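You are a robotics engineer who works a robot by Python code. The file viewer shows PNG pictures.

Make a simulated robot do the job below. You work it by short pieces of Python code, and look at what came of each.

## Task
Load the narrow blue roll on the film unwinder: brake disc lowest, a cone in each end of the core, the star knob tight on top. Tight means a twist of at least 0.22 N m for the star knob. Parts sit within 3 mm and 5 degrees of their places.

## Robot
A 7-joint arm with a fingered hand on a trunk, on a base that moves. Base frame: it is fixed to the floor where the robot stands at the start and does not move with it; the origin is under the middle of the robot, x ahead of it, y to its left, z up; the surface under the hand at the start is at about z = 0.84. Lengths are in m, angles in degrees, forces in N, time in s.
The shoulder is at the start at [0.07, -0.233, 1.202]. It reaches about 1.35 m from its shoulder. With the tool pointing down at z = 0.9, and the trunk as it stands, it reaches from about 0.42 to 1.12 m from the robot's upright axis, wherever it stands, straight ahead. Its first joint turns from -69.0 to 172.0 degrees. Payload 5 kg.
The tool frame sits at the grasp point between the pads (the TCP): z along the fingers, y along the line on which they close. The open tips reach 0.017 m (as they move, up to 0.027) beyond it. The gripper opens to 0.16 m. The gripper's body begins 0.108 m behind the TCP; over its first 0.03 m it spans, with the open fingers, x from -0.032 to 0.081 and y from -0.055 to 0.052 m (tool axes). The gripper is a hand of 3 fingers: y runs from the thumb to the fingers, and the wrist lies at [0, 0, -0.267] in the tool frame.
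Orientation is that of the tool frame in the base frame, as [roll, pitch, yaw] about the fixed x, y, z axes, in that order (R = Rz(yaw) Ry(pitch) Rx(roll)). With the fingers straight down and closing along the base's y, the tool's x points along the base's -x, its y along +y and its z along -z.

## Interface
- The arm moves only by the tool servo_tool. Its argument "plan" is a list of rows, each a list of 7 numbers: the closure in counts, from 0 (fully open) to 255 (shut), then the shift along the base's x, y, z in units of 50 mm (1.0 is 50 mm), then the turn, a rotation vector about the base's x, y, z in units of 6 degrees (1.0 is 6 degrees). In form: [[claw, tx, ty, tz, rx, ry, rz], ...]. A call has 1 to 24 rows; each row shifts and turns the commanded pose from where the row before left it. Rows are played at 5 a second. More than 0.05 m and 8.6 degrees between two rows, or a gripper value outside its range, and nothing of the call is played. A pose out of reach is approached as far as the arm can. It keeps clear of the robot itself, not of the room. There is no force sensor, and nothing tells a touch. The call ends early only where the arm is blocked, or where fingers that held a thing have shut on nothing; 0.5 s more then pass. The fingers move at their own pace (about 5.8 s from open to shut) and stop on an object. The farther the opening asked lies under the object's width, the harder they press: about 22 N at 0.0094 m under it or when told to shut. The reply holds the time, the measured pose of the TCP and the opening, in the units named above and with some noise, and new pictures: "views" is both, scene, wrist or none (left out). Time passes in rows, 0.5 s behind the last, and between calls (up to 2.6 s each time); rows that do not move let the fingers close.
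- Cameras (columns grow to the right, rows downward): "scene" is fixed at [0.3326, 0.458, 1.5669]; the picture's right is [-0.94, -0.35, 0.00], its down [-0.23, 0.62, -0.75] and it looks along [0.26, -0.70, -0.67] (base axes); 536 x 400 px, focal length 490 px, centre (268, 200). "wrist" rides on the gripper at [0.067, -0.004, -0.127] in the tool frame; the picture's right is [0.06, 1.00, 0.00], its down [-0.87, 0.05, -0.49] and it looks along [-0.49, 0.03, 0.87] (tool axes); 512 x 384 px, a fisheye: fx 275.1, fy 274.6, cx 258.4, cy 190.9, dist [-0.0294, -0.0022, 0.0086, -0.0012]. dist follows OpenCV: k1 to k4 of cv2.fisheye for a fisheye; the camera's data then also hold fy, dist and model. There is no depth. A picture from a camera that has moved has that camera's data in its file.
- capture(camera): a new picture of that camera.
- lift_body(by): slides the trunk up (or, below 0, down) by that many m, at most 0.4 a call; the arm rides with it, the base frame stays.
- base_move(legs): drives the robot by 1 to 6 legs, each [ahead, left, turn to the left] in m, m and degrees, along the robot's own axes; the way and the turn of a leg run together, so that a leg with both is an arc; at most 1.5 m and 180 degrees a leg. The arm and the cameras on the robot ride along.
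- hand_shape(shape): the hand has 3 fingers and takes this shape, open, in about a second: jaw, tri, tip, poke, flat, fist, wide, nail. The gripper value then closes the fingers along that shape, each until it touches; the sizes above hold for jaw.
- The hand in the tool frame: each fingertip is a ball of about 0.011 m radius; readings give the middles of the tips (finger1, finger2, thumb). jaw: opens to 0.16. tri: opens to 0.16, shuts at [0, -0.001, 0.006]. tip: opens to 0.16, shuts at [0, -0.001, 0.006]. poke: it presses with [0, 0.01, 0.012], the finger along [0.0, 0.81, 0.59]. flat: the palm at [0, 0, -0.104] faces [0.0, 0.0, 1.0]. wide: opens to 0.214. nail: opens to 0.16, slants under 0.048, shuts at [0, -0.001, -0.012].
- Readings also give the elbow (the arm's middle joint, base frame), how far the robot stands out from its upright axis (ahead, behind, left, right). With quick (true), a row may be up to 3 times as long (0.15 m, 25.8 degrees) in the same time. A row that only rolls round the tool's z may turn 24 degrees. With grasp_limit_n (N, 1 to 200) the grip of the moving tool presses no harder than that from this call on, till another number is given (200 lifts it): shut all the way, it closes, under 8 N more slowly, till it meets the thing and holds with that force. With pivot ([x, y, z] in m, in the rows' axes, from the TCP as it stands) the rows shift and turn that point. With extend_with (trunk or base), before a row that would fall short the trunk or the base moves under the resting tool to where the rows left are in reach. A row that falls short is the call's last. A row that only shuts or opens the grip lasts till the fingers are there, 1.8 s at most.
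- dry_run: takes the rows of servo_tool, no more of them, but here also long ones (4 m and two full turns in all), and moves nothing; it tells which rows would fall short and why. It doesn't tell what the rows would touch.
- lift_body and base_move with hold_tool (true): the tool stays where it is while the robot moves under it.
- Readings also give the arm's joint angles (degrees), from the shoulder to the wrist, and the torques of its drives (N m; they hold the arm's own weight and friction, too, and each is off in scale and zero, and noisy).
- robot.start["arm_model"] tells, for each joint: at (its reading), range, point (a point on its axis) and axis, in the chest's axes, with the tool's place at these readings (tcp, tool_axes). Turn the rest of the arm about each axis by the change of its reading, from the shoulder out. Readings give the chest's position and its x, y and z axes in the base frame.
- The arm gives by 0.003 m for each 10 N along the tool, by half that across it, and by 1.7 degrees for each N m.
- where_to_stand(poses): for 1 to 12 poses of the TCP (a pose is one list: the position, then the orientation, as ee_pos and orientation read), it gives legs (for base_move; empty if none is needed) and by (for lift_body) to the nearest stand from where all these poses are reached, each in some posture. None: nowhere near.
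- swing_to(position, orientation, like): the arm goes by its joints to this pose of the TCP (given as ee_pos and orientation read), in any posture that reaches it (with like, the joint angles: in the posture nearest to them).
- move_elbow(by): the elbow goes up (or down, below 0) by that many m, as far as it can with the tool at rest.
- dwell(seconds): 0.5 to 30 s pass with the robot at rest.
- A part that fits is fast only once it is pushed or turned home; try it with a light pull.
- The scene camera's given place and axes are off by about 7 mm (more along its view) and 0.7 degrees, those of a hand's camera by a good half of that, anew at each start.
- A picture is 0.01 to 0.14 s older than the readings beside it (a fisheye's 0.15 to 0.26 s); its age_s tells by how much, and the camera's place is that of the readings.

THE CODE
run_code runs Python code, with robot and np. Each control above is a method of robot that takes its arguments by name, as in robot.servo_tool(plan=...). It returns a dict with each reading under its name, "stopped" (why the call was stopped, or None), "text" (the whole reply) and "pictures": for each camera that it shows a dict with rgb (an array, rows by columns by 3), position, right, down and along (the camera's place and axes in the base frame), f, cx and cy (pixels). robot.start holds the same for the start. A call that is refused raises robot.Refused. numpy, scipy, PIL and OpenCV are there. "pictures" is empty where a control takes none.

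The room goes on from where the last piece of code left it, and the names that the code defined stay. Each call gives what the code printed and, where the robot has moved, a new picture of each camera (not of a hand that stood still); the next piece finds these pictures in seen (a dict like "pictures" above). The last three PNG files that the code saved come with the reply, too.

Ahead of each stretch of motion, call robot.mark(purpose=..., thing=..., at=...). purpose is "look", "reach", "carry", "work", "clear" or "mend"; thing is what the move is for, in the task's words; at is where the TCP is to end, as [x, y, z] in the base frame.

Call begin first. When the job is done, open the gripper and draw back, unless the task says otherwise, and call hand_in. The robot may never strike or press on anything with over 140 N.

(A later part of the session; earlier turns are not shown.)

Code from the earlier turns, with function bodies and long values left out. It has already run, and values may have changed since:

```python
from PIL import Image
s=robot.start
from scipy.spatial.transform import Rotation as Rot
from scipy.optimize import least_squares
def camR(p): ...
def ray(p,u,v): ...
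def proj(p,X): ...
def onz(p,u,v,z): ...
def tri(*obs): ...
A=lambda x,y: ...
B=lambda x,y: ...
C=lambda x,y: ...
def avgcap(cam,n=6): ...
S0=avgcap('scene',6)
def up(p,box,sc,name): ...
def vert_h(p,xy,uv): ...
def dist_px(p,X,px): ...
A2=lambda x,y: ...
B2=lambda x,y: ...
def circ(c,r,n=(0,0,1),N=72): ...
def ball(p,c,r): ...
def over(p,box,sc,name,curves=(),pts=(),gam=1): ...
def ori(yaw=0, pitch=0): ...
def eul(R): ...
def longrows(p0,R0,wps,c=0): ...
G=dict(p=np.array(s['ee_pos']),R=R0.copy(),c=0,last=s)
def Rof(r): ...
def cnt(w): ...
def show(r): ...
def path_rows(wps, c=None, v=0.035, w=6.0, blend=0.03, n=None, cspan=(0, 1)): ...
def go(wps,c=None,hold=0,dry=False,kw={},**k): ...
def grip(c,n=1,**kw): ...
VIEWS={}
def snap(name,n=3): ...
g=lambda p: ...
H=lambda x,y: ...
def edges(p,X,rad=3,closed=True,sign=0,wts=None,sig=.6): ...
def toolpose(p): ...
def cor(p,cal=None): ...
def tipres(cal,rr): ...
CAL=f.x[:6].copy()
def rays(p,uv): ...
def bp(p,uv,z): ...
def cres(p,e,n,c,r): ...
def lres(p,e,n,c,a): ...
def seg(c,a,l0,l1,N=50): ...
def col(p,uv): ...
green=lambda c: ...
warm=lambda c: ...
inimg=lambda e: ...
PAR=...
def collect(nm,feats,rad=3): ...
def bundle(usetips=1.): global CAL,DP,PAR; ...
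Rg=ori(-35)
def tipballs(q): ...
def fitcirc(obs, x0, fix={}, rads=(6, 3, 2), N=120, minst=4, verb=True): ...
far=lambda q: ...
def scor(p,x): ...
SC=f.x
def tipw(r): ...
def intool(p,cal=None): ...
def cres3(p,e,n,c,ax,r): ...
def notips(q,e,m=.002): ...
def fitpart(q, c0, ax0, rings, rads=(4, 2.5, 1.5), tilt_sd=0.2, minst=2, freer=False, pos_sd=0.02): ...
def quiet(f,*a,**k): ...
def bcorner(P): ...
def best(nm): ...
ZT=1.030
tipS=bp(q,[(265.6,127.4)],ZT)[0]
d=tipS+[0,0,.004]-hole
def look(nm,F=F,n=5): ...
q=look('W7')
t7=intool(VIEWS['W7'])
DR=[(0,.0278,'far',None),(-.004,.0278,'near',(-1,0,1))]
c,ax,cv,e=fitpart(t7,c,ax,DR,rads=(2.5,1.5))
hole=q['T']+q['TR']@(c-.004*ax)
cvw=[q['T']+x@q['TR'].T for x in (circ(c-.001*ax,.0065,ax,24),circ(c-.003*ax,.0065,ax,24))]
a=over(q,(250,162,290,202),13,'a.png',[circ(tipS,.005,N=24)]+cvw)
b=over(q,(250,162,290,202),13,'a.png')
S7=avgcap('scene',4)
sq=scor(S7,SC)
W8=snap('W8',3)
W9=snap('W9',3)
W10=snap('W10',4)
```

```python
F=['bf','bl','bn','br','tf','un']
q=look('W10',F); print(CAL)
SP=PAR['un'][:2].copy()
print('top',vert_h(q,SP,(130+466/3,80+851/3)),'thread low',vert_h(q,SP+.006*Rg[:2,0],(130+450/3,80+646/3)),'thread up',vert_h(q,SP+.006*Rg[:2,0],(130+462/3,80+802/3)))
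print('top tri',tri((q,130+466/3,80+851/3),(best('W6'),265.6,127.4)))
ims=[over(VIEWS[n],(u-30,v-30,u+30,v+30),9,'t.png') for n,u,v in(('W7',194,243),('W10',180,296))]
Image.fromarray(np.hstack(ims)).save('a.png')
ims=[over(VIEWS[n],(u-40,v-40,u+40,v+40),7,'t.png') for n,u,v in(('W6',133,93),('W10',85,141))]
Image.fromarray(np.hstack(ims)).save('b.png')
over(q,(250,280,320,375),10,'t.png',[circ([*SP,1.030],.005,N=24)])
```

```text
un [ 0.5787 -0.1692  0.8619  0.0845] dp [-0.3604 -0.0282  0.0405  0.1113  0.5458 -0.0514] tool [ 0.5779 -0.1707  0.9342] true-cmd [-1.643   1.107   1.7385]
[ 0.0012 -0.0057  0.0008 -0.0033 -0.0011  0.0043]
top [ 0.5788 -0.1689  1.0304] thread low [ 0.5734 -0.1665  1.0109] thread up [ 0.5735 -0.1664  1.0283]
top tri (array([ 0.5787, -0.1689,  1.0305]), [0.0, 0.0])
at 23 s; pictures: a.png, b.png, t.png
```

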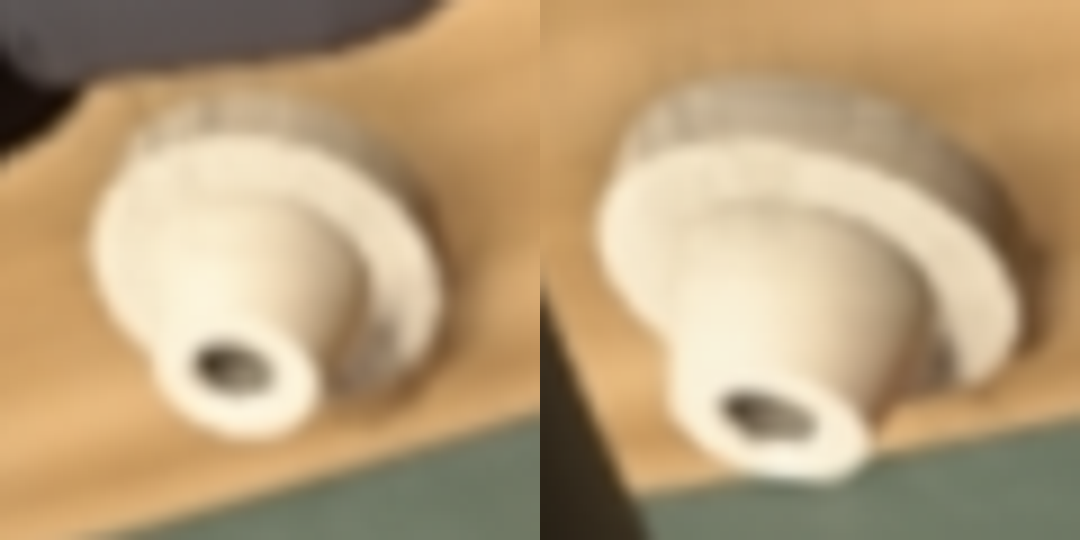

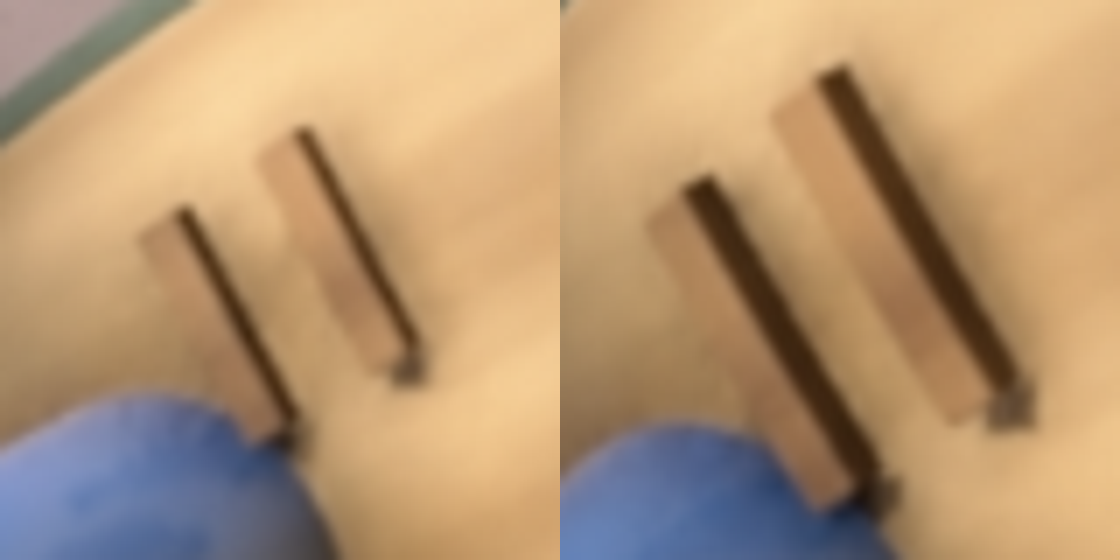

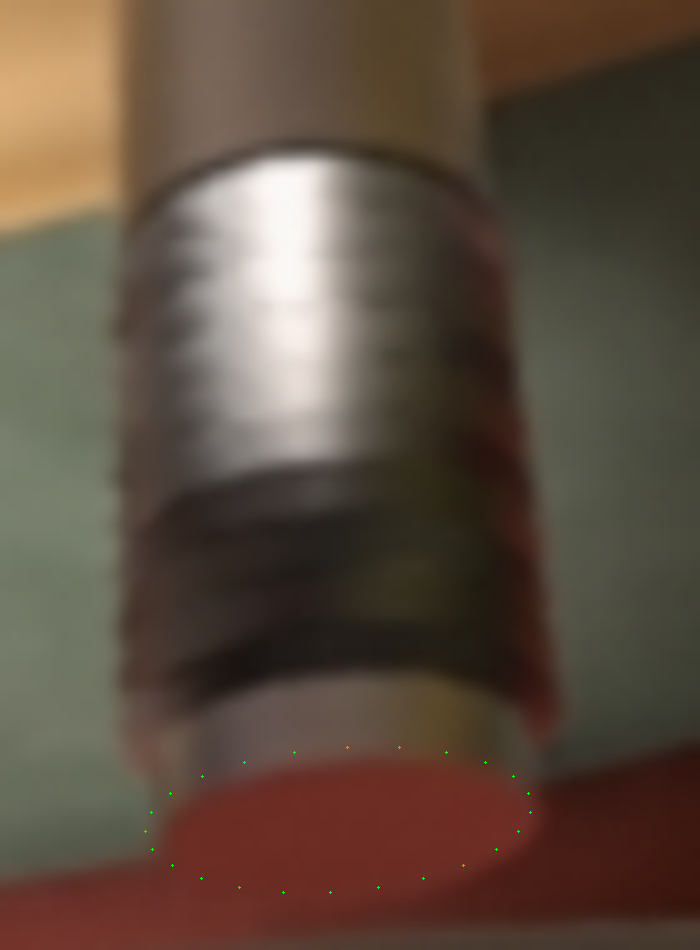

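```python
ZB=.8487; SP=np.array([.5787,-.1690]); ZT=1.0305
q7=best('W7');q10=best('W10');q6=best('W6')
ct,er=tri((q7,164+235/9,213+368/9),(q10,150+(767-540)/9,266+418/9)); print('cone1 top',ct,er)
def conecv(c,ax=(0,0,1),hf=.010,rf=.029,r1=.0195,r2=.013,h=.035):
    ax=np.array(ax,float); c=np.array(c); return [circ(c,rf,ax),circ(c+hf*ax,rf,ax),circ(c+hf*ax,r1,ax),circ(c+h*ax,r2,ax),circ(c+h*ax,.0065,ax,24)]
ims=[over(qq,(u-30,v-30,u+30,v+30),9,'t.png',conecv([ct[0],ct[1],ZB],h=ct[2]-ZB)) for qq,u,v in((q7,194,243),(q10,180,296))]
Image.fromarray(np.hstack(ims)).save('a.png')
Bq=lambda x,y:(45+(x-560)/7,101+y/7)
b=bp(q10,[Bq(847,62),Bq(1020,378),Bq(712,173),Bq(880,468)],ZB); print(b); h=vert_h(q10,b[0,:2],Bq(815,80)); print(h,vert_h(q10,b[2,:2],Bq(683,190)))
print(bp(q10,[Bq(815,80),Bq(770,112),Bq(952,427),Bq(990,398),Bq(683,190),Bq(645,222),Bq(818,517),Bq(852,492)],h[2]))
print('blue',tri((q6,74,171),(scor(S0,SC),*B2(317,180))))
print('cone2',bp(scor(S0,SC),[A2(703,153),A2(258,455)],ct[2]))
```

```text
cone1 top [ 0.6866 -0.3551  0.8861] [0.0001, 0.0001]
[[ 0.4661 -0.2898  0.8487]
 [ 0.5149 -0.298   0.8487]
 [ 0.4618 -0.3201  0.8487]
 [ 0.5106 -0.3281  0.8487]]
[ 0.4663 -0.2899  0.8567] [ 0.4618 -0.3201  0.8559]
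[[ 0.4663 -0.2899  0.8567]
 [ 0.4645 -0.2989  0.8567]
 [ 0.5136 -0.3061  0.8567]
 [ 0.5142 -0.2979  0.8567]
 [ 0.4621 -0.3194  0.8567]
 [ 0.4605 -0.3288  0.8567]
 [ 0.5095 -0.3364  0.8567]
 [ 0.5104 -0.328   0.8567]]
blue (array([ 0.5192, -0.3828,  0.9523]), [0.003, 0.003])
cone2 [[ 0.6441 -0.4474  0.8861]
 [ 0.6835 -0.3451  0.8861]]
at 23 s; pictures: t.png, a.png
```

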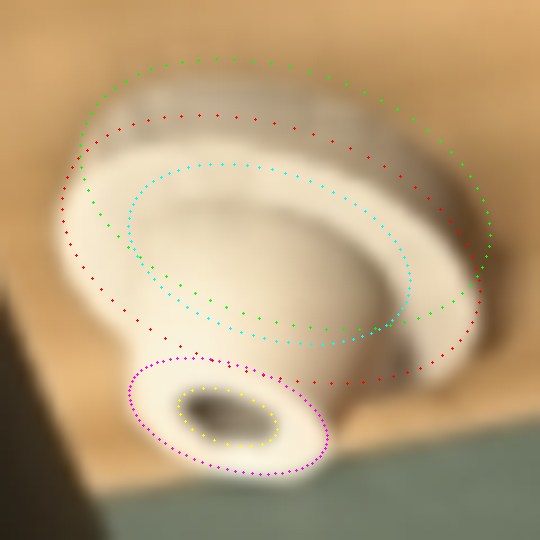

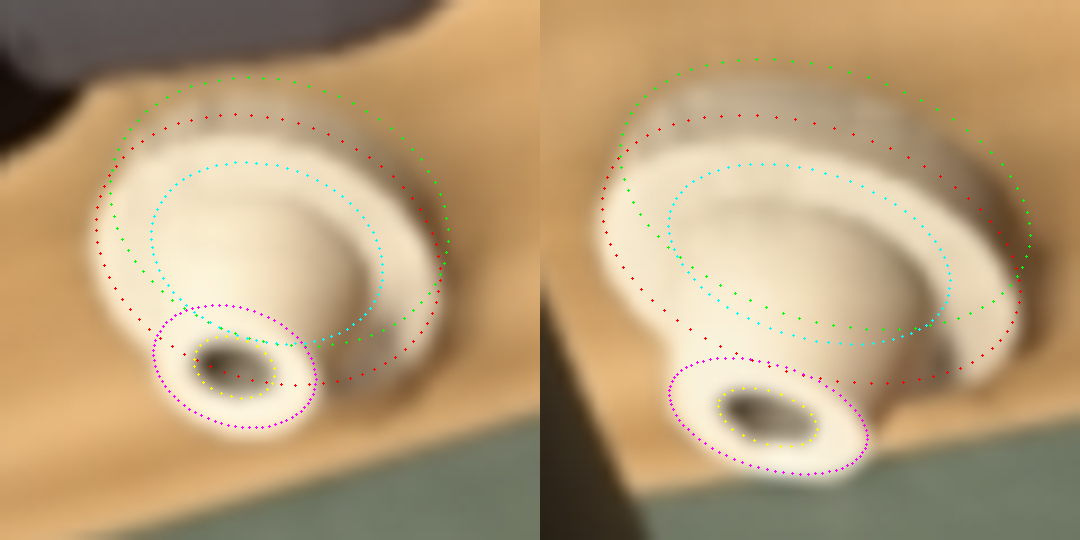

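```python
AM=s['arm_model']; Q0=np.radians(AM['at']); LIM=np.radians(AM['range']); PT=np.array(AM['point']); AX=np.array(AM['axis']); AX/=np.linalg.norm(AX,axis=1)[:,None]
def rod(a,t):
    K=np.array([[0,-a[2],a[1]],[a[2],0,-a[0]],[-a[1],a[0],0]]); return np.eye(3)+np.sin(t)*K+(1-np.cos(t))*K@K
def fk(qq,chest=(.005,-.003,1.201)):
    R=np.eye(3);t=np.array(chest,float);pts=[]
    for i in range(7):
        pts.append(R@PT[i]+t); Ri=rod(AX[i],qq[i]-Q0[i]); t=t+R@(PT[i]-Ri@PT[i]); R=R@Ri
    return R@np.array(AM['tcp'])+t,R@np.array(AM['tool_axes']).T,np.array(pts)
print(fk(np.radians(G['last']['joint angles']))[0],G['last']['ee_pos'],G['last']['elbow'])
def iks(p,R,chest,n=25,seed=0):
    rng=np.random.default_rng(seed); out=[]
    for i in range(n):
        x0=rng.uniform(LIM[:,0],LIM[:,1])
        def res(x):
            a,b,_=fk(x,chest); return np.r_[(a-p)*5,(b-R)[:,1:].ravel()]
        f=least_squares(res,x0,bounds=(LIM[:,0],LIM[:,1]),max_nfev=40)
        if f.cost<1e-5: out.append(f.x)
    return out
CR=np.array([.4877,-.3133,0])
for nm,R in [('toward80',ori(-8,80)),('toward60',ori(-8,60)),('toward51',ori(-8,51)),('away51',ori(-8,-51)),('away85',ori(-8,-85))]:
    p=CR+[0,0,.884]
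    print(nm,robot.dry_run(plan=longrows(G['p'],G['R'],[([.6,-.4,1.0],ori(-8)),(p+[0,0,.06],R),(p,R)]))['text'].split('\n')[0])
    print('   ',robot.where_to_stand(poses=[[*map(float,p),*map(float,eul(R))]])['text'])
    for dz in(-.2,0,.2,.33):
        ch=(.005,-.003,1.201+dz); so=iks(p,R,ch,12)
        if so:
            m=[np.degrees(np.min(np.minimum(x-LIM[:,0],LIM[:,1]-x))) for x in so]; x=so[int(np.argmax(m))]; print('   dz',dz,len(so),round(max(m)),np.round(np.degrees(x)),'elbow',fk(x,ch)[2][3])
```

```text
[ 0.5752 -0.1681  0.9402] [0.5783, -0.1696, 0.9341] [0.4613, -0.5536, 1.4497]
toward80 would fall short: row 2, 3 (row 2: joint 3, 5 at its end (1 is at the shoulder); short by 0.059 m and 32.0 degrees; the last pose is in reach with the trunk moved by -0.1 m; with extend_with the robot looks for a place from which the rows are in reach)
    legs: [[0.075, 0.0, 0.0]]
by: 0.0
   dz -0.2 1 0 [-51. 142.  16. 107.  40. 115. 161.] elbow [ 0.4407 -0.5692  1.2611]
toward60 would fall short: row 2 (row 2: joint 3, 5 at its end (1 is at the shoulder); short by 0.003 m and 2.0 degrees; another posture of the arm reaches the last pose; with extend_with the robot looks for a place from which the rows are in reach)
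    legs: []
by: 0.0
   dz 0 2 0 [-65. 147.  34. 105. -81.  65.  48.] elbow [ 0.5183 -0.5238  1.3804]
   dz 0.2 3 0 [  91.   35. -134.   91.  -84.   51.   46.] elbow [ 0.5458 -0.534   1.3841]
   dz 0.33 3 1 [  78.   30. -131.   77.  -83.   47.   40.] elbow [ 0.552  -0.495   1.4048]
toward51 every row is in reach
    legs: []
by: 0.0
   dz 0 2 2 [-58. 145.  31. 111. -68.  59.  60.] elbow [ 0.4869 -0.5401  1.4241]
   dz 0.2 3 1 [101. -13. 146. 102.  54.  51. 113.] elbow [ 0.6162 -0.1288  1.4833]
   dz 0.33 3 2 [  76.   38. -121.   86.  -82.   33.   48.] elbow [ 0.5151 -0.5543  1.4055]
away51 would fall short: row 2, 3 (row 2: joint 3, 4 at its end (1 is at the shoulder); short by 0.092 m and 30.0 degrees; the last pose is in reach with the trunk moved by 0.2 m; with extend_with the robot looks for a place from which the rows are in reach)
    legs: []
by: 0.2
   dz 0.2 4 1 [-29. -18.  24. 143. -29. -58. -81.] elbow [-0.1613 -0.0746  0.9144]
   dz 0.33 5 15 [-11.  54. -57. 129.  58. -48. -64.] elbow [ 0.0221 -0.6697  1.1782]
away85 would fall short: row 2, 3 (row 2: joint 4 at its end (1 is at the shoulder); short by 0.11 m and 61.0 degrees; the last pose is in reach with the trunk moved by 0.1 m; with extend_with the robot looks for a place from which the rows are in reach)
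    legs: []
by: 0.1
   dz 0.2 4 14 [-35.  36. -30. 130.  51.  -6. -79.] elbow [-0.1731 -0.5474  1.0019]
   dz 0.33 6 31 [-33.  31. -30. 113.  48.   4. -71.] elbow [-0.1681 -0.5049  1.0993]
at 23 s; pictures: scene, wrist
```

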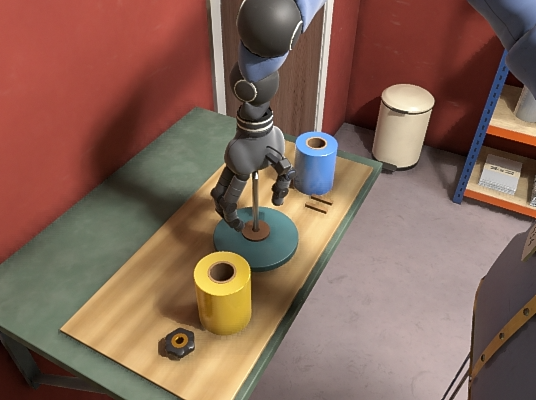

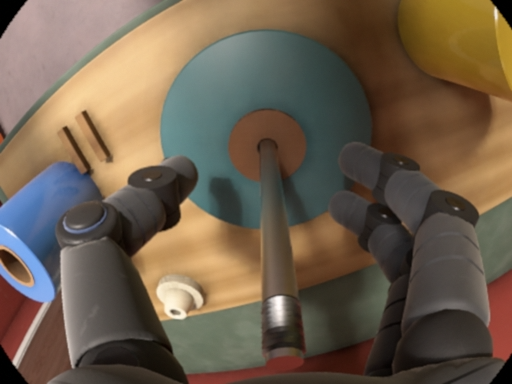

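```python
robot.mark(purpose='reach',thing='lower cone',at=[.688,-.357,.887])
r=robot.hand_shape(shape='jaw'); G['c']=0; show(r)
r=go([([.62,-.21,.965],Rg),([.682,-.345,.955],Rg),([.689,-.359,.922],Rg)],c=cnt(.06),v=.022,hold=3,kw=dict(grasp_limit_n=12))
F2=['bf','bn','br','tf','un']
q=look('W11',F2)
over(q,(200,80,340,220),7,'a.png',conecv([.688,-.357,ZB],hf=.012,h=.036))
```

```text
t 24.1 stopped None pos [0.5783, -0.1696, 0.9341] ori [-179.8, 0.0, 144.9] w 0.1591
  err mm [-1.2  2.2  1.6] deg [-0.16  0.11 -0.1 ] tips [[0.015, 0.0892, 0.0081], [-0.0151, 0.0901, 0.0064], [-0.0004, -0.09, 0.0061]]
  q [124.6, 37.7, -120.7, 131.0, -66.8, 14.9, 124.0] tau [35.79, -7.32, 14.7, -4.96, 0.45, 0.27, 0.34] chest [0.0043, -0.0041, 1.2021]
t 27.7 stopped None pos [0.6885, -0.3585, 0.9235] ori [-179.8, 0.0, 144.9] w 0.0588
  err mm [-0.5  0.5  1.5] deg [-0.16  0.11 -0.1 ] tips [[0.0154, 0.0396, 0.0061], [-0.0152, 0.0407, 0.006], [-0.0002, -0.042, 0.0049]]
  q [126.6, 49.7, -130.6, 114.6, -70.7, 15.8, 94.4] tau [35.99, -14.43, 17.35, -5.45, 0.41, 0.19, 0.3] chest [0.0039, -0.0044, 1.2025]
un [ 0.5783 -0.1691  0.8622  0.0844] dp [ 0.1687 -0.0191 -0.0534 -0.2076 -0.0004  0.3396] tool [ 0.6877 -0.3572  0.9246] true-cmd [-1.3062  1.7949  2.6465]
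at 28 s; pictures: scene, wrist, a.png
```

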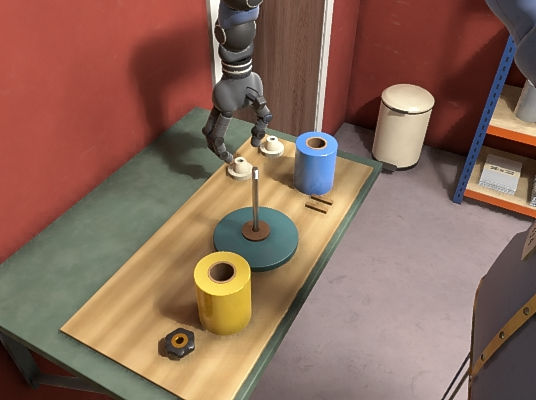

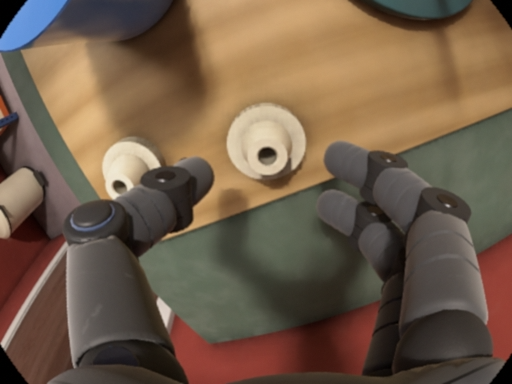

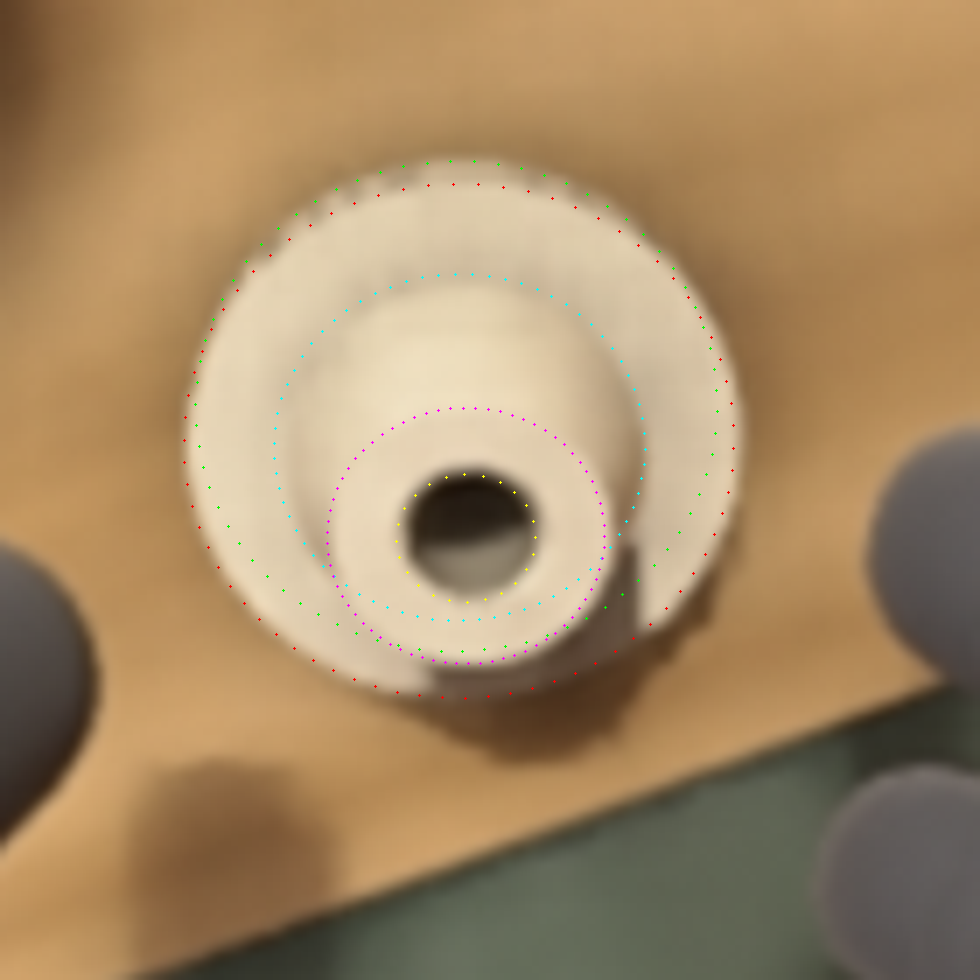

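```python
q7=best('W7');q10=best('W10');q11=best('W11')
x,E=fitcirc([(qq,None,(1,1,1)) for qq in(q7,q10,q11)],[.688,-.357,.8845,.0063],rads=(2,1.5),N=36); CT=x
x,E=fitcirc([(qq,lambda X,e,n,c:(X-c)@Rg[:,0]>-.012,(0,-1,-1)) for qq in(q7,q10,q11)],[.688,-.357,.8607,.029],rads=(2,1.5)); CF=x
off=q11['T']-G['p']; print(off)
pc=np.r_[(CT[:2]+CF[:2])/2,ZB+.030+.0055]-.0025*Rg[:,1]-off*[1,1,.8]
r=go([(pc,Rg)],c=cnt(.04),v=.015,hold=1)
r=grip(255,1,grasp_limit_n=12)
print(tipw(r))
q=look('W12',F2); over(q,(190,110,350,250),6,'a.png',conecv([*CF[:2],ZB],hf=CF[2]-ZB,h=CT[2]-ZB,r1=.018))
```

```text
circle [ 0.6875 -0.3562  0.8852  0.0062] [(36, 0.3), (36, 0.2), (36, 0.15)]
circle [ 0.6877 -0.3563  0.8617  0.0291] [(76, 0.09), (76, 0.1), (73, 0.18)]
[-0.0013  0.0018  0.0026]
t 29.4 stopped None pos [0.6867, -0.3571, 0.8835] ori [-179.8, 0.0, 144.9] w 0.0404
  err mm [-0.8  3.   1.4] deg [-0.16  0.11 -0.1 ] tips [[0.0162, 0.0298, 0.0057], [-0.0149, 0.0315, 0.0059], [-0.0001, -0.0308, 0.0058]]
  q [123.0, 50.0, -130.8, 114.8, -68.9, 12.5, 94.7] tau [36.48, -13.36, 17.2, -5.45, 0.49, 0.2, 0.42] chest [0.0038, -0.0044, 1.2025]
t 31.1 stopped None pos [0.6867, -0.357, 0.8836] ori [-179.8, 0.0, 144.9] w 0.0215
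  err mm [-0.8  3.1  1.5] deg [-0.16  0.11 -0.1 ] tips [[0.0153, 0.0199, 0.0054], [-0.0147, 0.0232, 0.0071], [-0.0008, -0.02, 0.0051]]
  q [123.1, 50.0, -130.8, 114.8, -68.8, 12.5, 94.7] tau [36.6, -13.43, 16.94, -4.8, 0.41, 0.11, 0.28] chest [0.0039, -0.0044, 1.2025]
[[ 0.6856 -0.3319  0.8781]
 [ 0.7121 -0.3465  0.8764]
 [ 0.6758 -0.3738  0.8786]]
un [ 0.5782 -0.1691  0.8622  0.0844] dp [ 0.2615 -0.0522  0.3257 -0.0488 -0.6093 -0.0176] tool [ 0.6855 -0.3579  0.884 ] true-cmd [-2.0354  2.1784  1.9035]
at 31 s; pictures: scene, wrist, a.png
```

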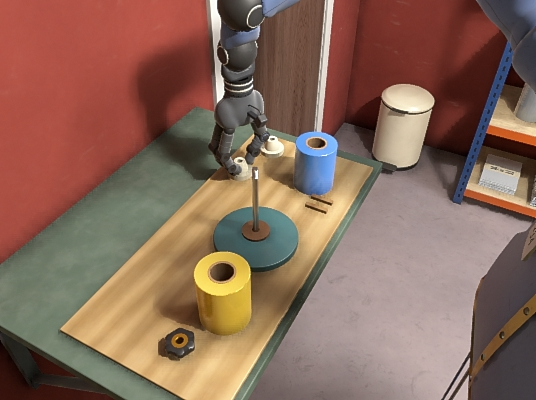

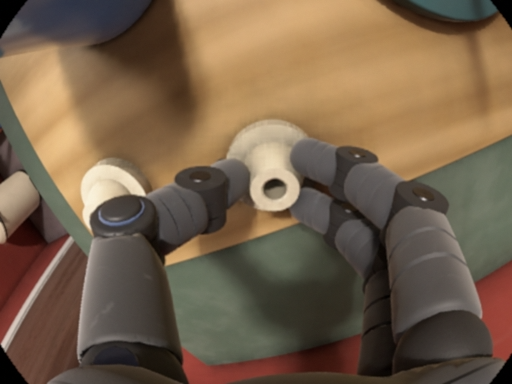

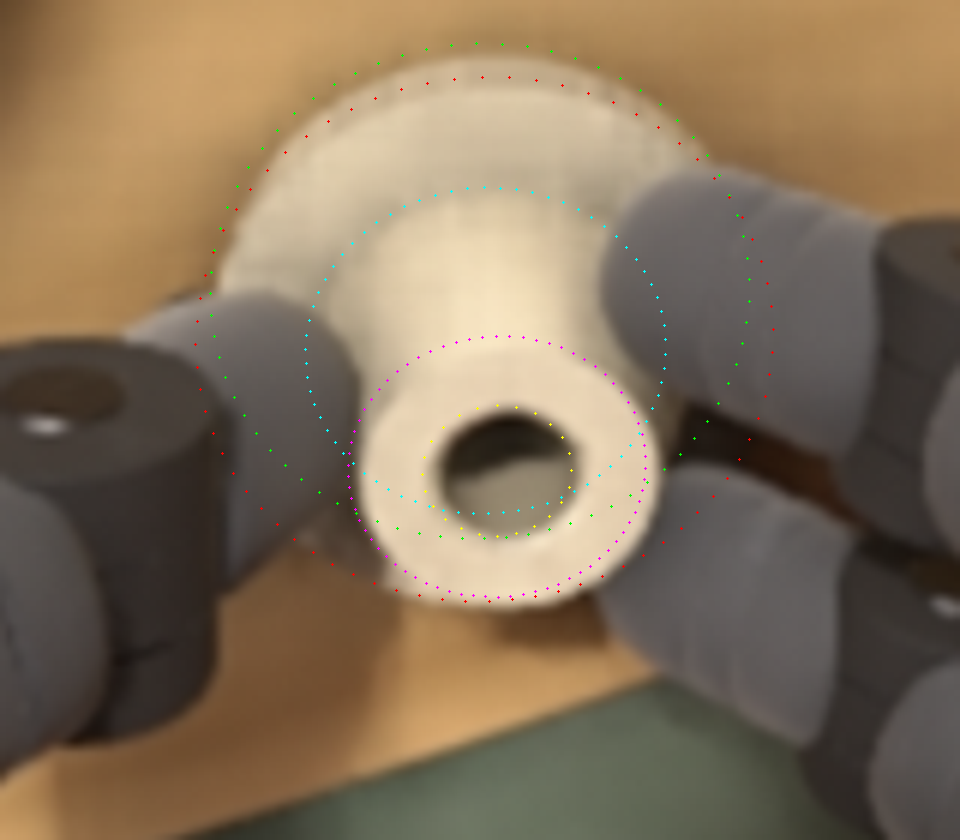

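```python
robot.mark(purpose='carry',thing='lower cone',at=[.578,-.171,.932])
p1=np.r_[SP,1.088]-.032*Rg[:,0]-.004*Rg[:,1]+[.0017,-.002,0]
r=go([(G['p']+[0,0,.012],Rg)],n=2) if False else None
r=go([(G['p']+[0,0,.04],Rg),([.635,-.25,1.07],Rg),(p1,Rg)],v=.03,blend=.03,hold=2)
q=look('W13',F+['tl']); t=intool(VIEWS['W13'])
CONE=[(0,.0291,'near',(0,-1,-1)),(.0363,.0063,'all',(1,1,1)),(.0363,.013,lambda X,e,fr:fr>.3,None)]
t12=intool(VIEWS['W12']); CONE0=[(0,.0291,lambda X,e,fr:fr<-.03,(0,-1,-1)),(.0363,.0063,'all',(1,1,1))]
fitpart(t12,[-.001,.004,.0353],[0,0,-1],CONE0,pos_sd=.002)
c,ax,cv,e=fitpart(t,[-.001,.004,.0353],[0,0,-1],CONE0,pos_sd=.002)
over(t,(200,90,340,230),7,'a.png',cv,e)
S13=avgcap('scene',4); sq=scor(S13,SC); over(sq,(215,115,280,185),13,'c.png')
```

```text
t 34.1 stopped None pos [0.6033, -0.1908, 1.0878] ori [-179.8, 0.0, 144.9] w 0.02
  err mm [-1.   1.8 -0.2] deg [-0.16  0.11 -0.1 ] tips [[0.0153, 0.0199, 0.0054], [-0.0153, 0.0239, 0.0062], [-0.0008, -0.02, 0.0051]]
  q [139.1, 38.4, -120.7, 124.7, -71.2, 31.5, 116.3] tau [32.3, -11.04, 14.92, -9.71, 0.55, 0.21, 0.36] chest [0.0037, -0.0046, 1.2019]
un [ 0.5781 -0.1691  0.8621  0.0844] dp [-0.0279  0.0784  0.6899 -2.1376 -1.304  -0.135 ] tool [ 0.603  -0.1907  1.088 ] true-cmd [-1.2744  1.9073 -0.0421]
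c [-0.0028  0.004   0.0364] ax [ 0.021  -0.0076 -0.9998] dr [-0. -0.] [(36, 0.1), (36, 0.09)]
c [-0.0034  0.004   0.0359] ax [ 0.0553 -0.0115 -0.9984] dr [-0.     -0.0001] [(35, 0.01), (36, 0.09)]
at 34 s; pictures: scene, wrist, a.png, c.png
```

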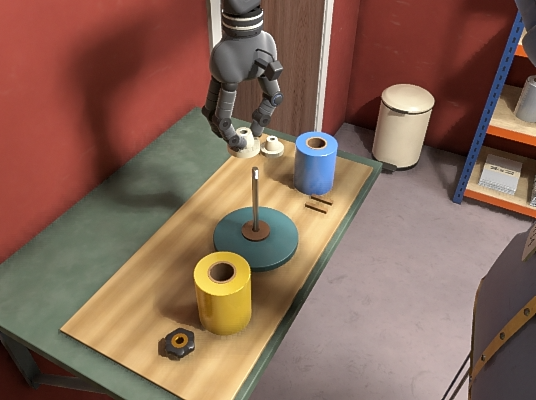

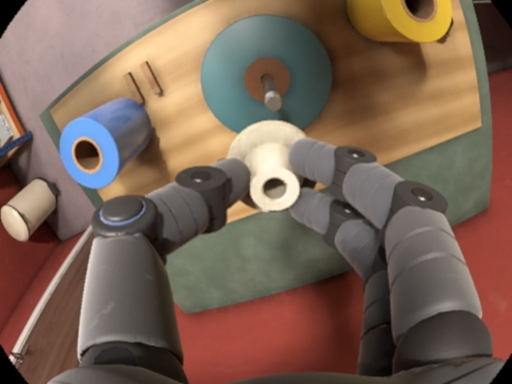

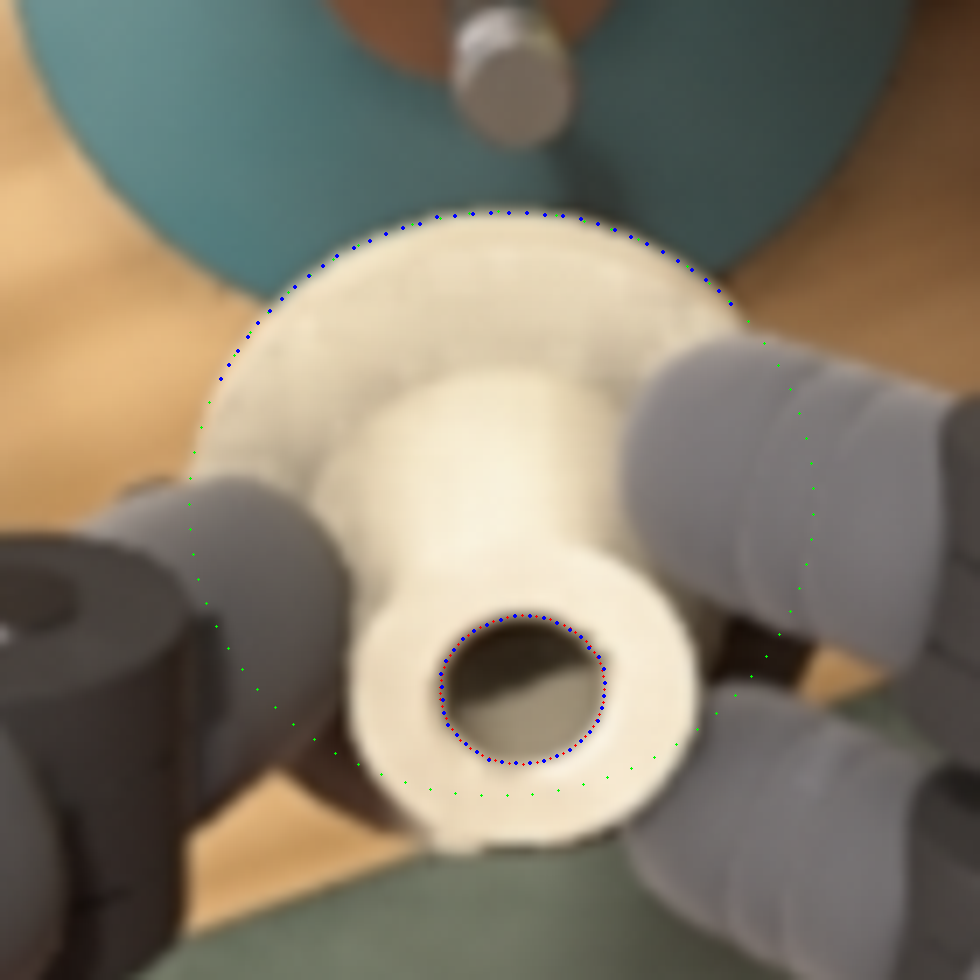

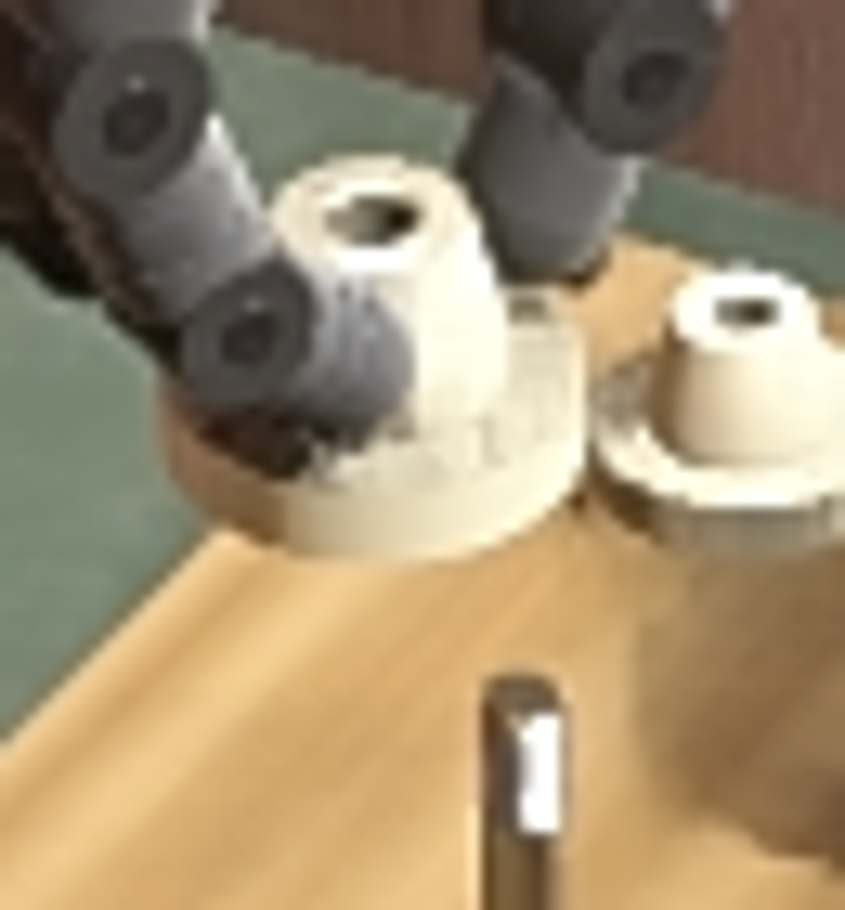

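```python
tipS=bp(q,[(273.9,103.9)],ZT)[0]; print(tipS)
def align(a,b):
    a=np.array(a,float)/np.linalg.norm(a); b=np.array(b,float)/np.linalg.norm(b); v=np.cross(a,b); n=np.linalg.norm(v)
    return Rot.from_rotvec(v/max(n,1e-12)*np.arctan2(n,a@b)).as_matrix()
cb=np.array([-.0023,.0039,.0353]); axb=np.array([.033,-.005,-1])
D=align(q['TR']@axb,[0,0,1]); Rc=D@G['R']; off=np.array([-.0014,.002,.0012])
pt=tipS+[0,0,.004]-D@q['TR']@cb-off; print(pt,eul(Rc))
r=go([(pt+[0,0,.008],Rc),(pt,Rc)],v=.012,blend=.008,hold=2)
q=look('W14',F+['tl']); print('bore-tip',(q['T']+q['TR']@cb-tipS)*1e3, q['TR']@axb)
S14=avgcap('scene',4); sq=scor(S14,SC); over(sq,(225,125,290,195),13,'c.png')
```

```text
[ 0.5788 -0.1694  1.0305]
[ 0.5771 -0.1738  1.0687] [-179.9291   -1.9612  144.9988]
t 35.5 stopped None pos [0.5769, -0.1711, 1.0702] ori [-179.9, -2.1, 144.8] w 0.02
  err mm [-0.2  2.7  1.5] deg [ 0.06  0.13 -0.2 ] tips [[0.0153, 0.0199, 0.0054], [-0.0153, 0.0239, 0.0062], [-0.0008, -0.02, 0.0051]]
  q [137.1, 38.7, -118.7, 127.9, -69.4, 31.4, 120.8] tau [32.19, -10.29, 14.57, -9.58, 0.6, 0.11, 0.27] chest [0.0037, -0.0043, 1.2019]
un [ 0.5781 -0.1692  0.8621  0.0844] dp [-0.045   1.0521  0.7996  0.9869  0.1229 -0.1986] tool [ 0.5763 -0.1714  1.0701] true-cmd [-0.8072  2.4579  1.3773]
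bore-tip [0.6349 0.6131 4.1918] [-0.0011 -0.0045  1.0005]
at 36 s; pictures: scene, wrist, c.png
```

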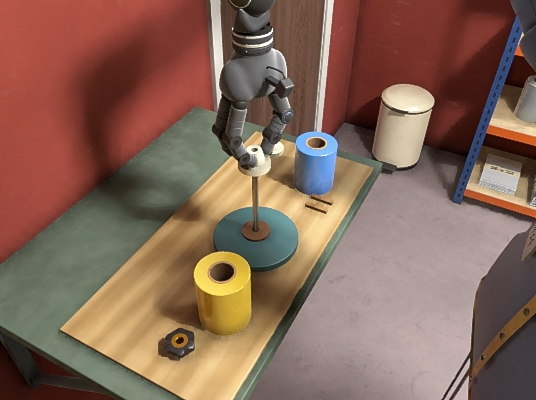

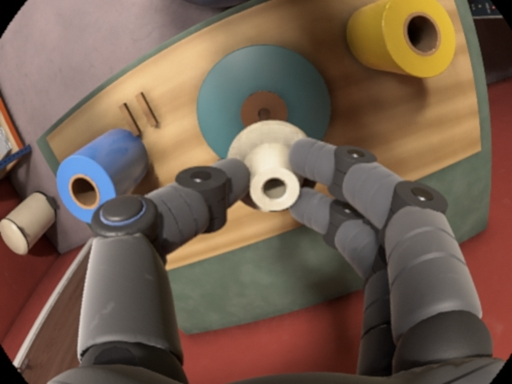

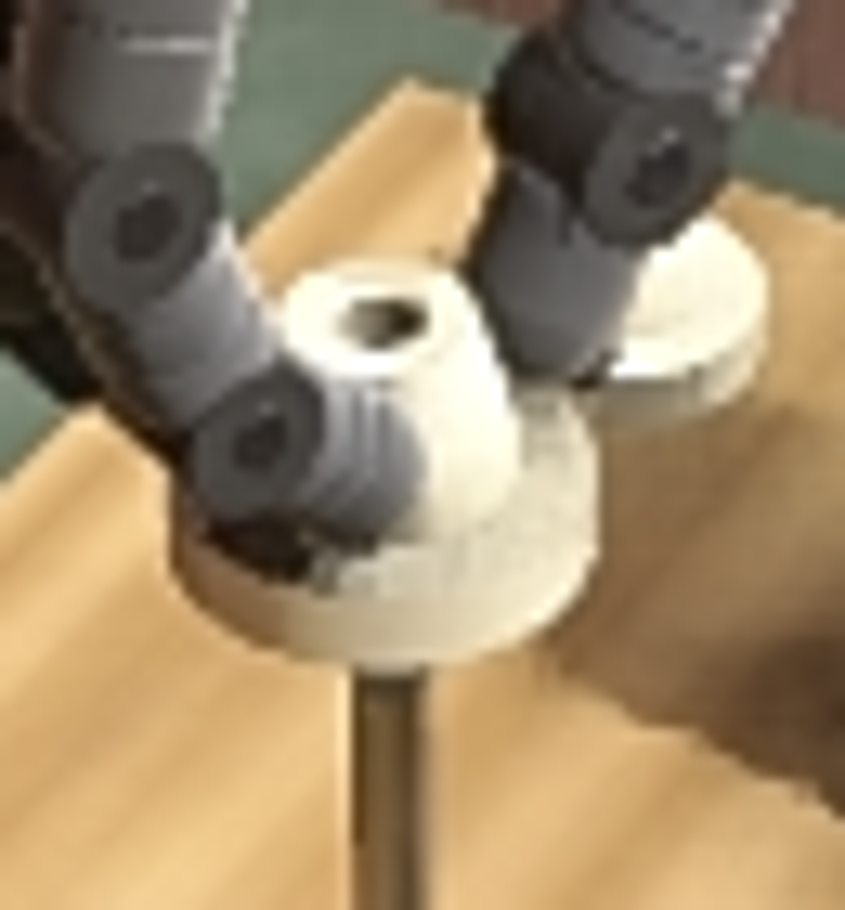

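```python
p=G['p']+[-.0004,-.0006,0]
r=go([(p+[0,0,-.002],Rc),(p+[0,0,-.02],Rc)],v=.005,blend=.001)
ez=r['ee_pos'][2]-G['p'][2]
t=intool(snap('W15',2)); c2,ax2,_,_=fitpart(t,c,ax,CONE0,pos_sd=.002)
if ez<.003 and np.linalg.norm(c2-c)<.002:
    r=go([([p[0],p[1],.99],Rc)],v=.012)
```

```text
t 37.0 stopped None pos [0.5767, -0.1723, 1.0507] ori [180.0, -2.1, 144.9] w 0.0203
  err mm [-0.   2.1  2. ] deg [ 0.14  0.07 -0.1 ] tips [[0.0153, 0.0199, 0.0054], [-0.0159, 0.0229, 0.0052], [0.0002, -0.0199, 0.0054]]
  q [135.9, 38.7, -119.7, 128.6, -68.2, 29.4, 121.3] tau [32.72, -9.13, 13.12, -8.67, -0.39, 0.0, 0.31] chest [0.0036, -0.0041, 1.2024]
c [-0.0021  0.0039  0.0369] ax [-0.0008  0.0057 -1.    ] dr [0. 0.] [(38, 0.1), (36, 0.19)]
t 38.8 stopped None pos [0.5757, -0.1716, 0.9933] ori [-180.0, -2.0, 144.9] w 0.0204
  err mm [-1.   2.8  3.3] deg [ 0.08 -0.01 -0.1 ] tips [[0.0153, 0.0202, 0.0052], [-0.0159, 0.0229, 0.0052], [0.0002, -0.0199, 0.0054]]
  q [131.2, 38.5, -121.4, 130.1, -66.0, 23.0, 122.7] tau [33.53, -8.45, 13.23, -7.81, -0.05, 0.02, 0.41] chest [0.0038, -0.0042, 1.2019]
at 39 s; pictures: scene, wrist
```

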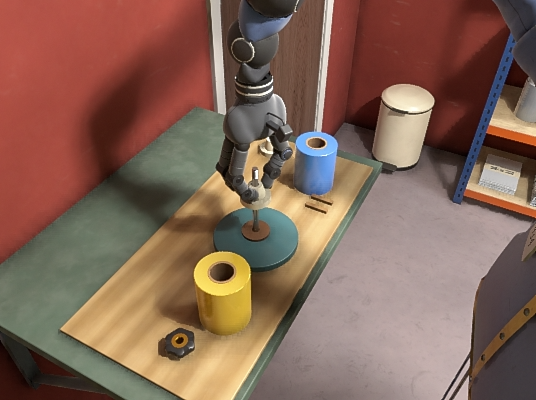

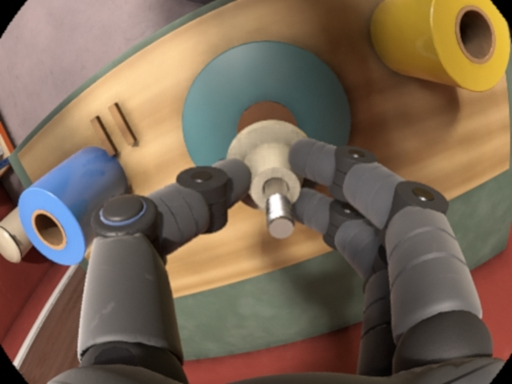

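```python
q=look('W16',F)
r=go([([p[0],p[1]+.0004,.931],Rc)],v=.018)
robot.mark(purpose='clear',thing='lower cone',at=[.56,-.25,1.03])
r=grip(cnt(.07),1)
q=look('W17',F)
over(q,(190,80,350,230),6,'a.png',conecv([*SP,.866],hf=.0125,h=.0363,r1=.018))
obs=[(best(n),lambda X,e,n_,c:True,(-1,0,-.0)) for n in()]
ims=[over(VIEWS[n],(u-45,v-55,u+55,v+45),5,'t.png') for n,u,v in(('W13',89,153),('W16',50,230))]
Image.fromarray(np.hstack(ims)).save('t.png')
```

```text
un [ 0.5781 -0.1691  0.8621  0.0844] dp [ 0.0577 -0.3264  0.7928 -1.0334  0.09   -0.05  ] tool [ 0.575  -0.1719  0.9931] true-cmd [-1.7807  2.5502  3.1307]
t 40.1 stopped None pos [0.5751, -0.1713, 0.931] ori [-180.0, -2.0, 144.9] w 0.0204
  err mm [-1.6  2.7  0. ] deg [ 0.08 -0.01 -0.1 ] tips [[0.0153, 0.0202, 0.0052], [-0.0159, 0.0229, 0.0052], [0.0002, -0.0199, 0.0054]]
  q [126.0, 38.0, -123.4, 130.7, -63.8, 16.4, 123.1] tau [35.25, -7.22, 13.42, -5.28, -0.45, 0.41, 0.32] chest [0.0042, -0.0041, 1.2021]
t 41.6 stopped None pos [0.575, -0.1717, 0.9313] ori [-179.9, -2.0, 144.9] w 0.0691
  err mm [-1.7  2.3  0.3] deg [-0.    0.05 -0.1 ] tips [[0.0148, 0.0448, 0.0063], [-0.0146, 0.0447, 0.0065], [0.0001, -0.0474, 0.0047]]
  q [126.1, 37.9, -123.4, 130.7, -63.9, 16.5, 123.2] tau [35.16, -8.28, 14.78, -5.53, 0.5, 0.25, 0.34] chest [0.004, -0.0044, 1.2021]
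un [ 0.5781 -0.1691  0.862   0.0844] dp [ 0.2291 -0.5336  0.1677 -0.5637 -0.26    0.0173] tool [ 0.5742 -0.1726  0.9321] true-cmd [-2.5508  1.4254  1.0966]
at 42 s; pictures: scene, wrist, a.png, t.png
```

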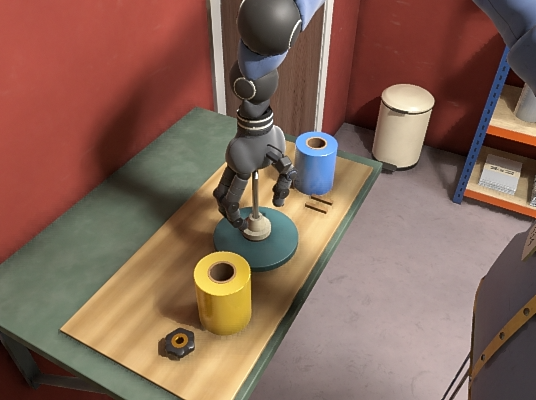

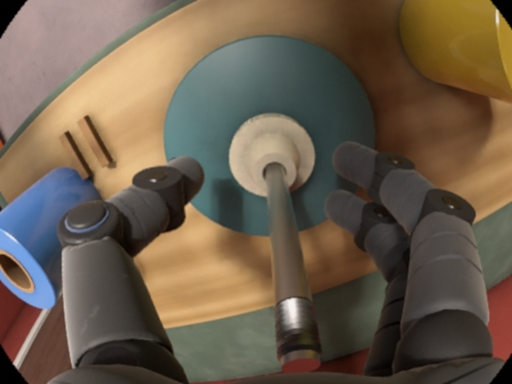

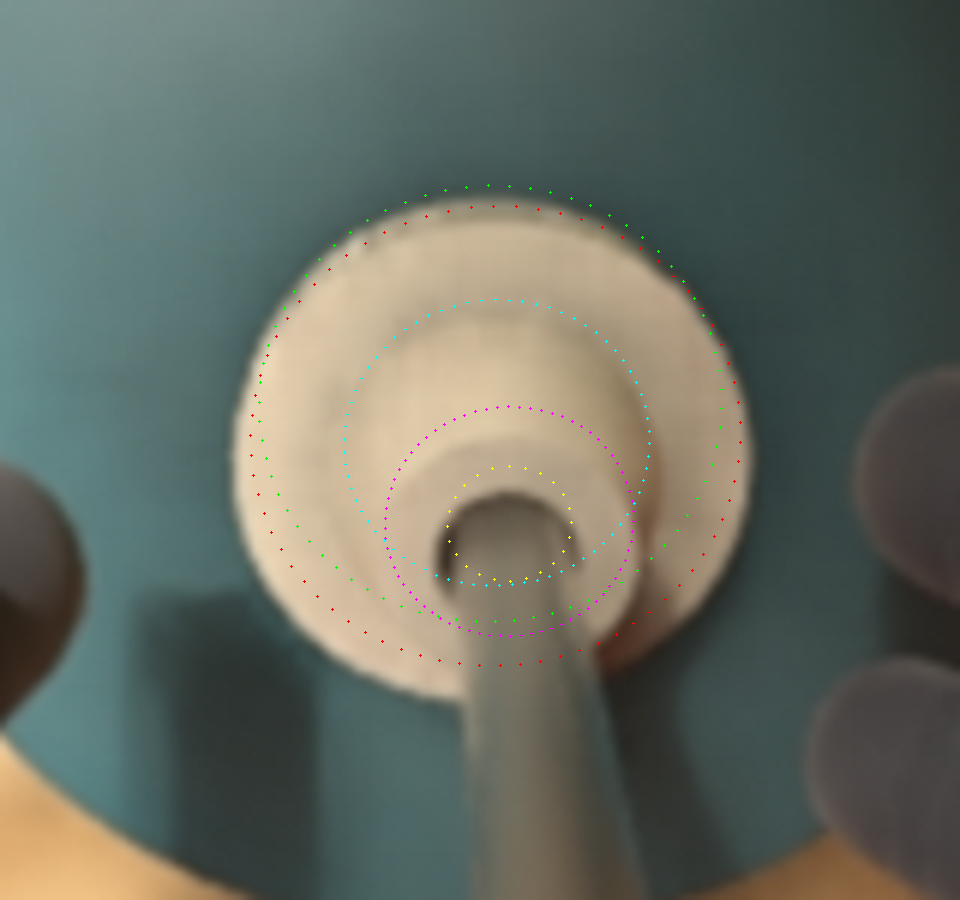

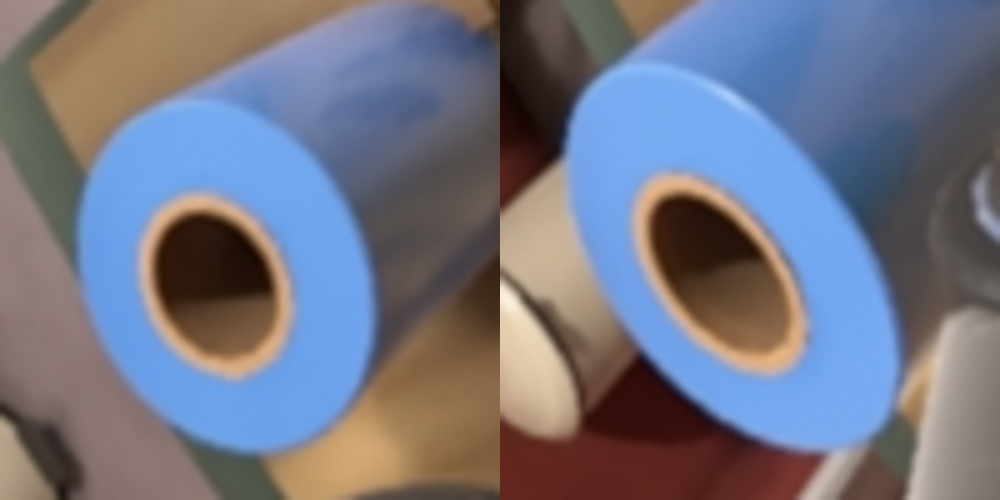

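```python
q17=best('W17')
x,E=fitcirc([(q17,lambda X,e,n,c:(X-c)@Rg[:,0]<.008,(-1,0,0))],[*SP,.889,.0291],fix={3:.0291},minst=12)
x,E=fitcirc([(best('W10'),lambda X,e,n,c:(X-c)@Rg[:,0]<.008,(-1,0,1))],[*SP,.866,.0275],fix={3:.0278},minst=12)
print('disc hole',vert_h(best('W10'),SP,(130+412/3,80+203/3)))
BR,E=fitcirc([(best(n),None,(1,.5,0)) for n in('W6','W13','W14','W16')],[*bp(best('W13'),[(87.5,155.2)],.959)[0],.018],rads=(5,3,2))
BO,E=fitcirc([(best(n),None,(0,0,-1)) for n in('W6','W13','W14','W16')],[*BR[:3],.044],rads=(4,3,2))
q=look('W18',F); x,E=fitcirc([(q,lambda X,e,n,c:(X-c)@Rg[:,0]<.008,(-1,0,0))],[*SP,.889,.0291],fix={3:.0291},minst=12)
S18=avgcap('scene',5)
ims=[over(p_,(232,200,280,250),11,'t.png') for p_ in(S14,S18)]; Image.fromarray(np.hstack(ims)).save('t.png')
```

```text
circle [ 0.5778 -0.1696  0.8887  0.0291] [(57, 0.1)]
circle [ 0.5783 -0.1696  0.8777  0.0278] [(55, 0.03)]
disc hole [ 0.5784 -0.1696  0.8763]
circle [ 0.5196 -0.3792  0.9594  0.0185] [(120, 0.1), (120, 0.1), (120, 0.1), (120, 0.1)]
circle [ 0.5194 -0.3788  0.9584  0.0449] [(117, 0.2), (119, 0.19), (96, 0.19), (119, 0.29)]
un [ 0.578  -0.169   0.8619  0.0844] dp [ 0.2244 -0.4518  0.1433 -0.5075 -0.2269 -0.0148] tool [ 0.5742 -0.1725  0.9321] true-cmd [-2.5608  1.5127  1.0686]
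circle [ 0.5778 -0.1695  0.8886  0.0291] [(56, 0.09)]
at 42 s; pictures: t.png
```

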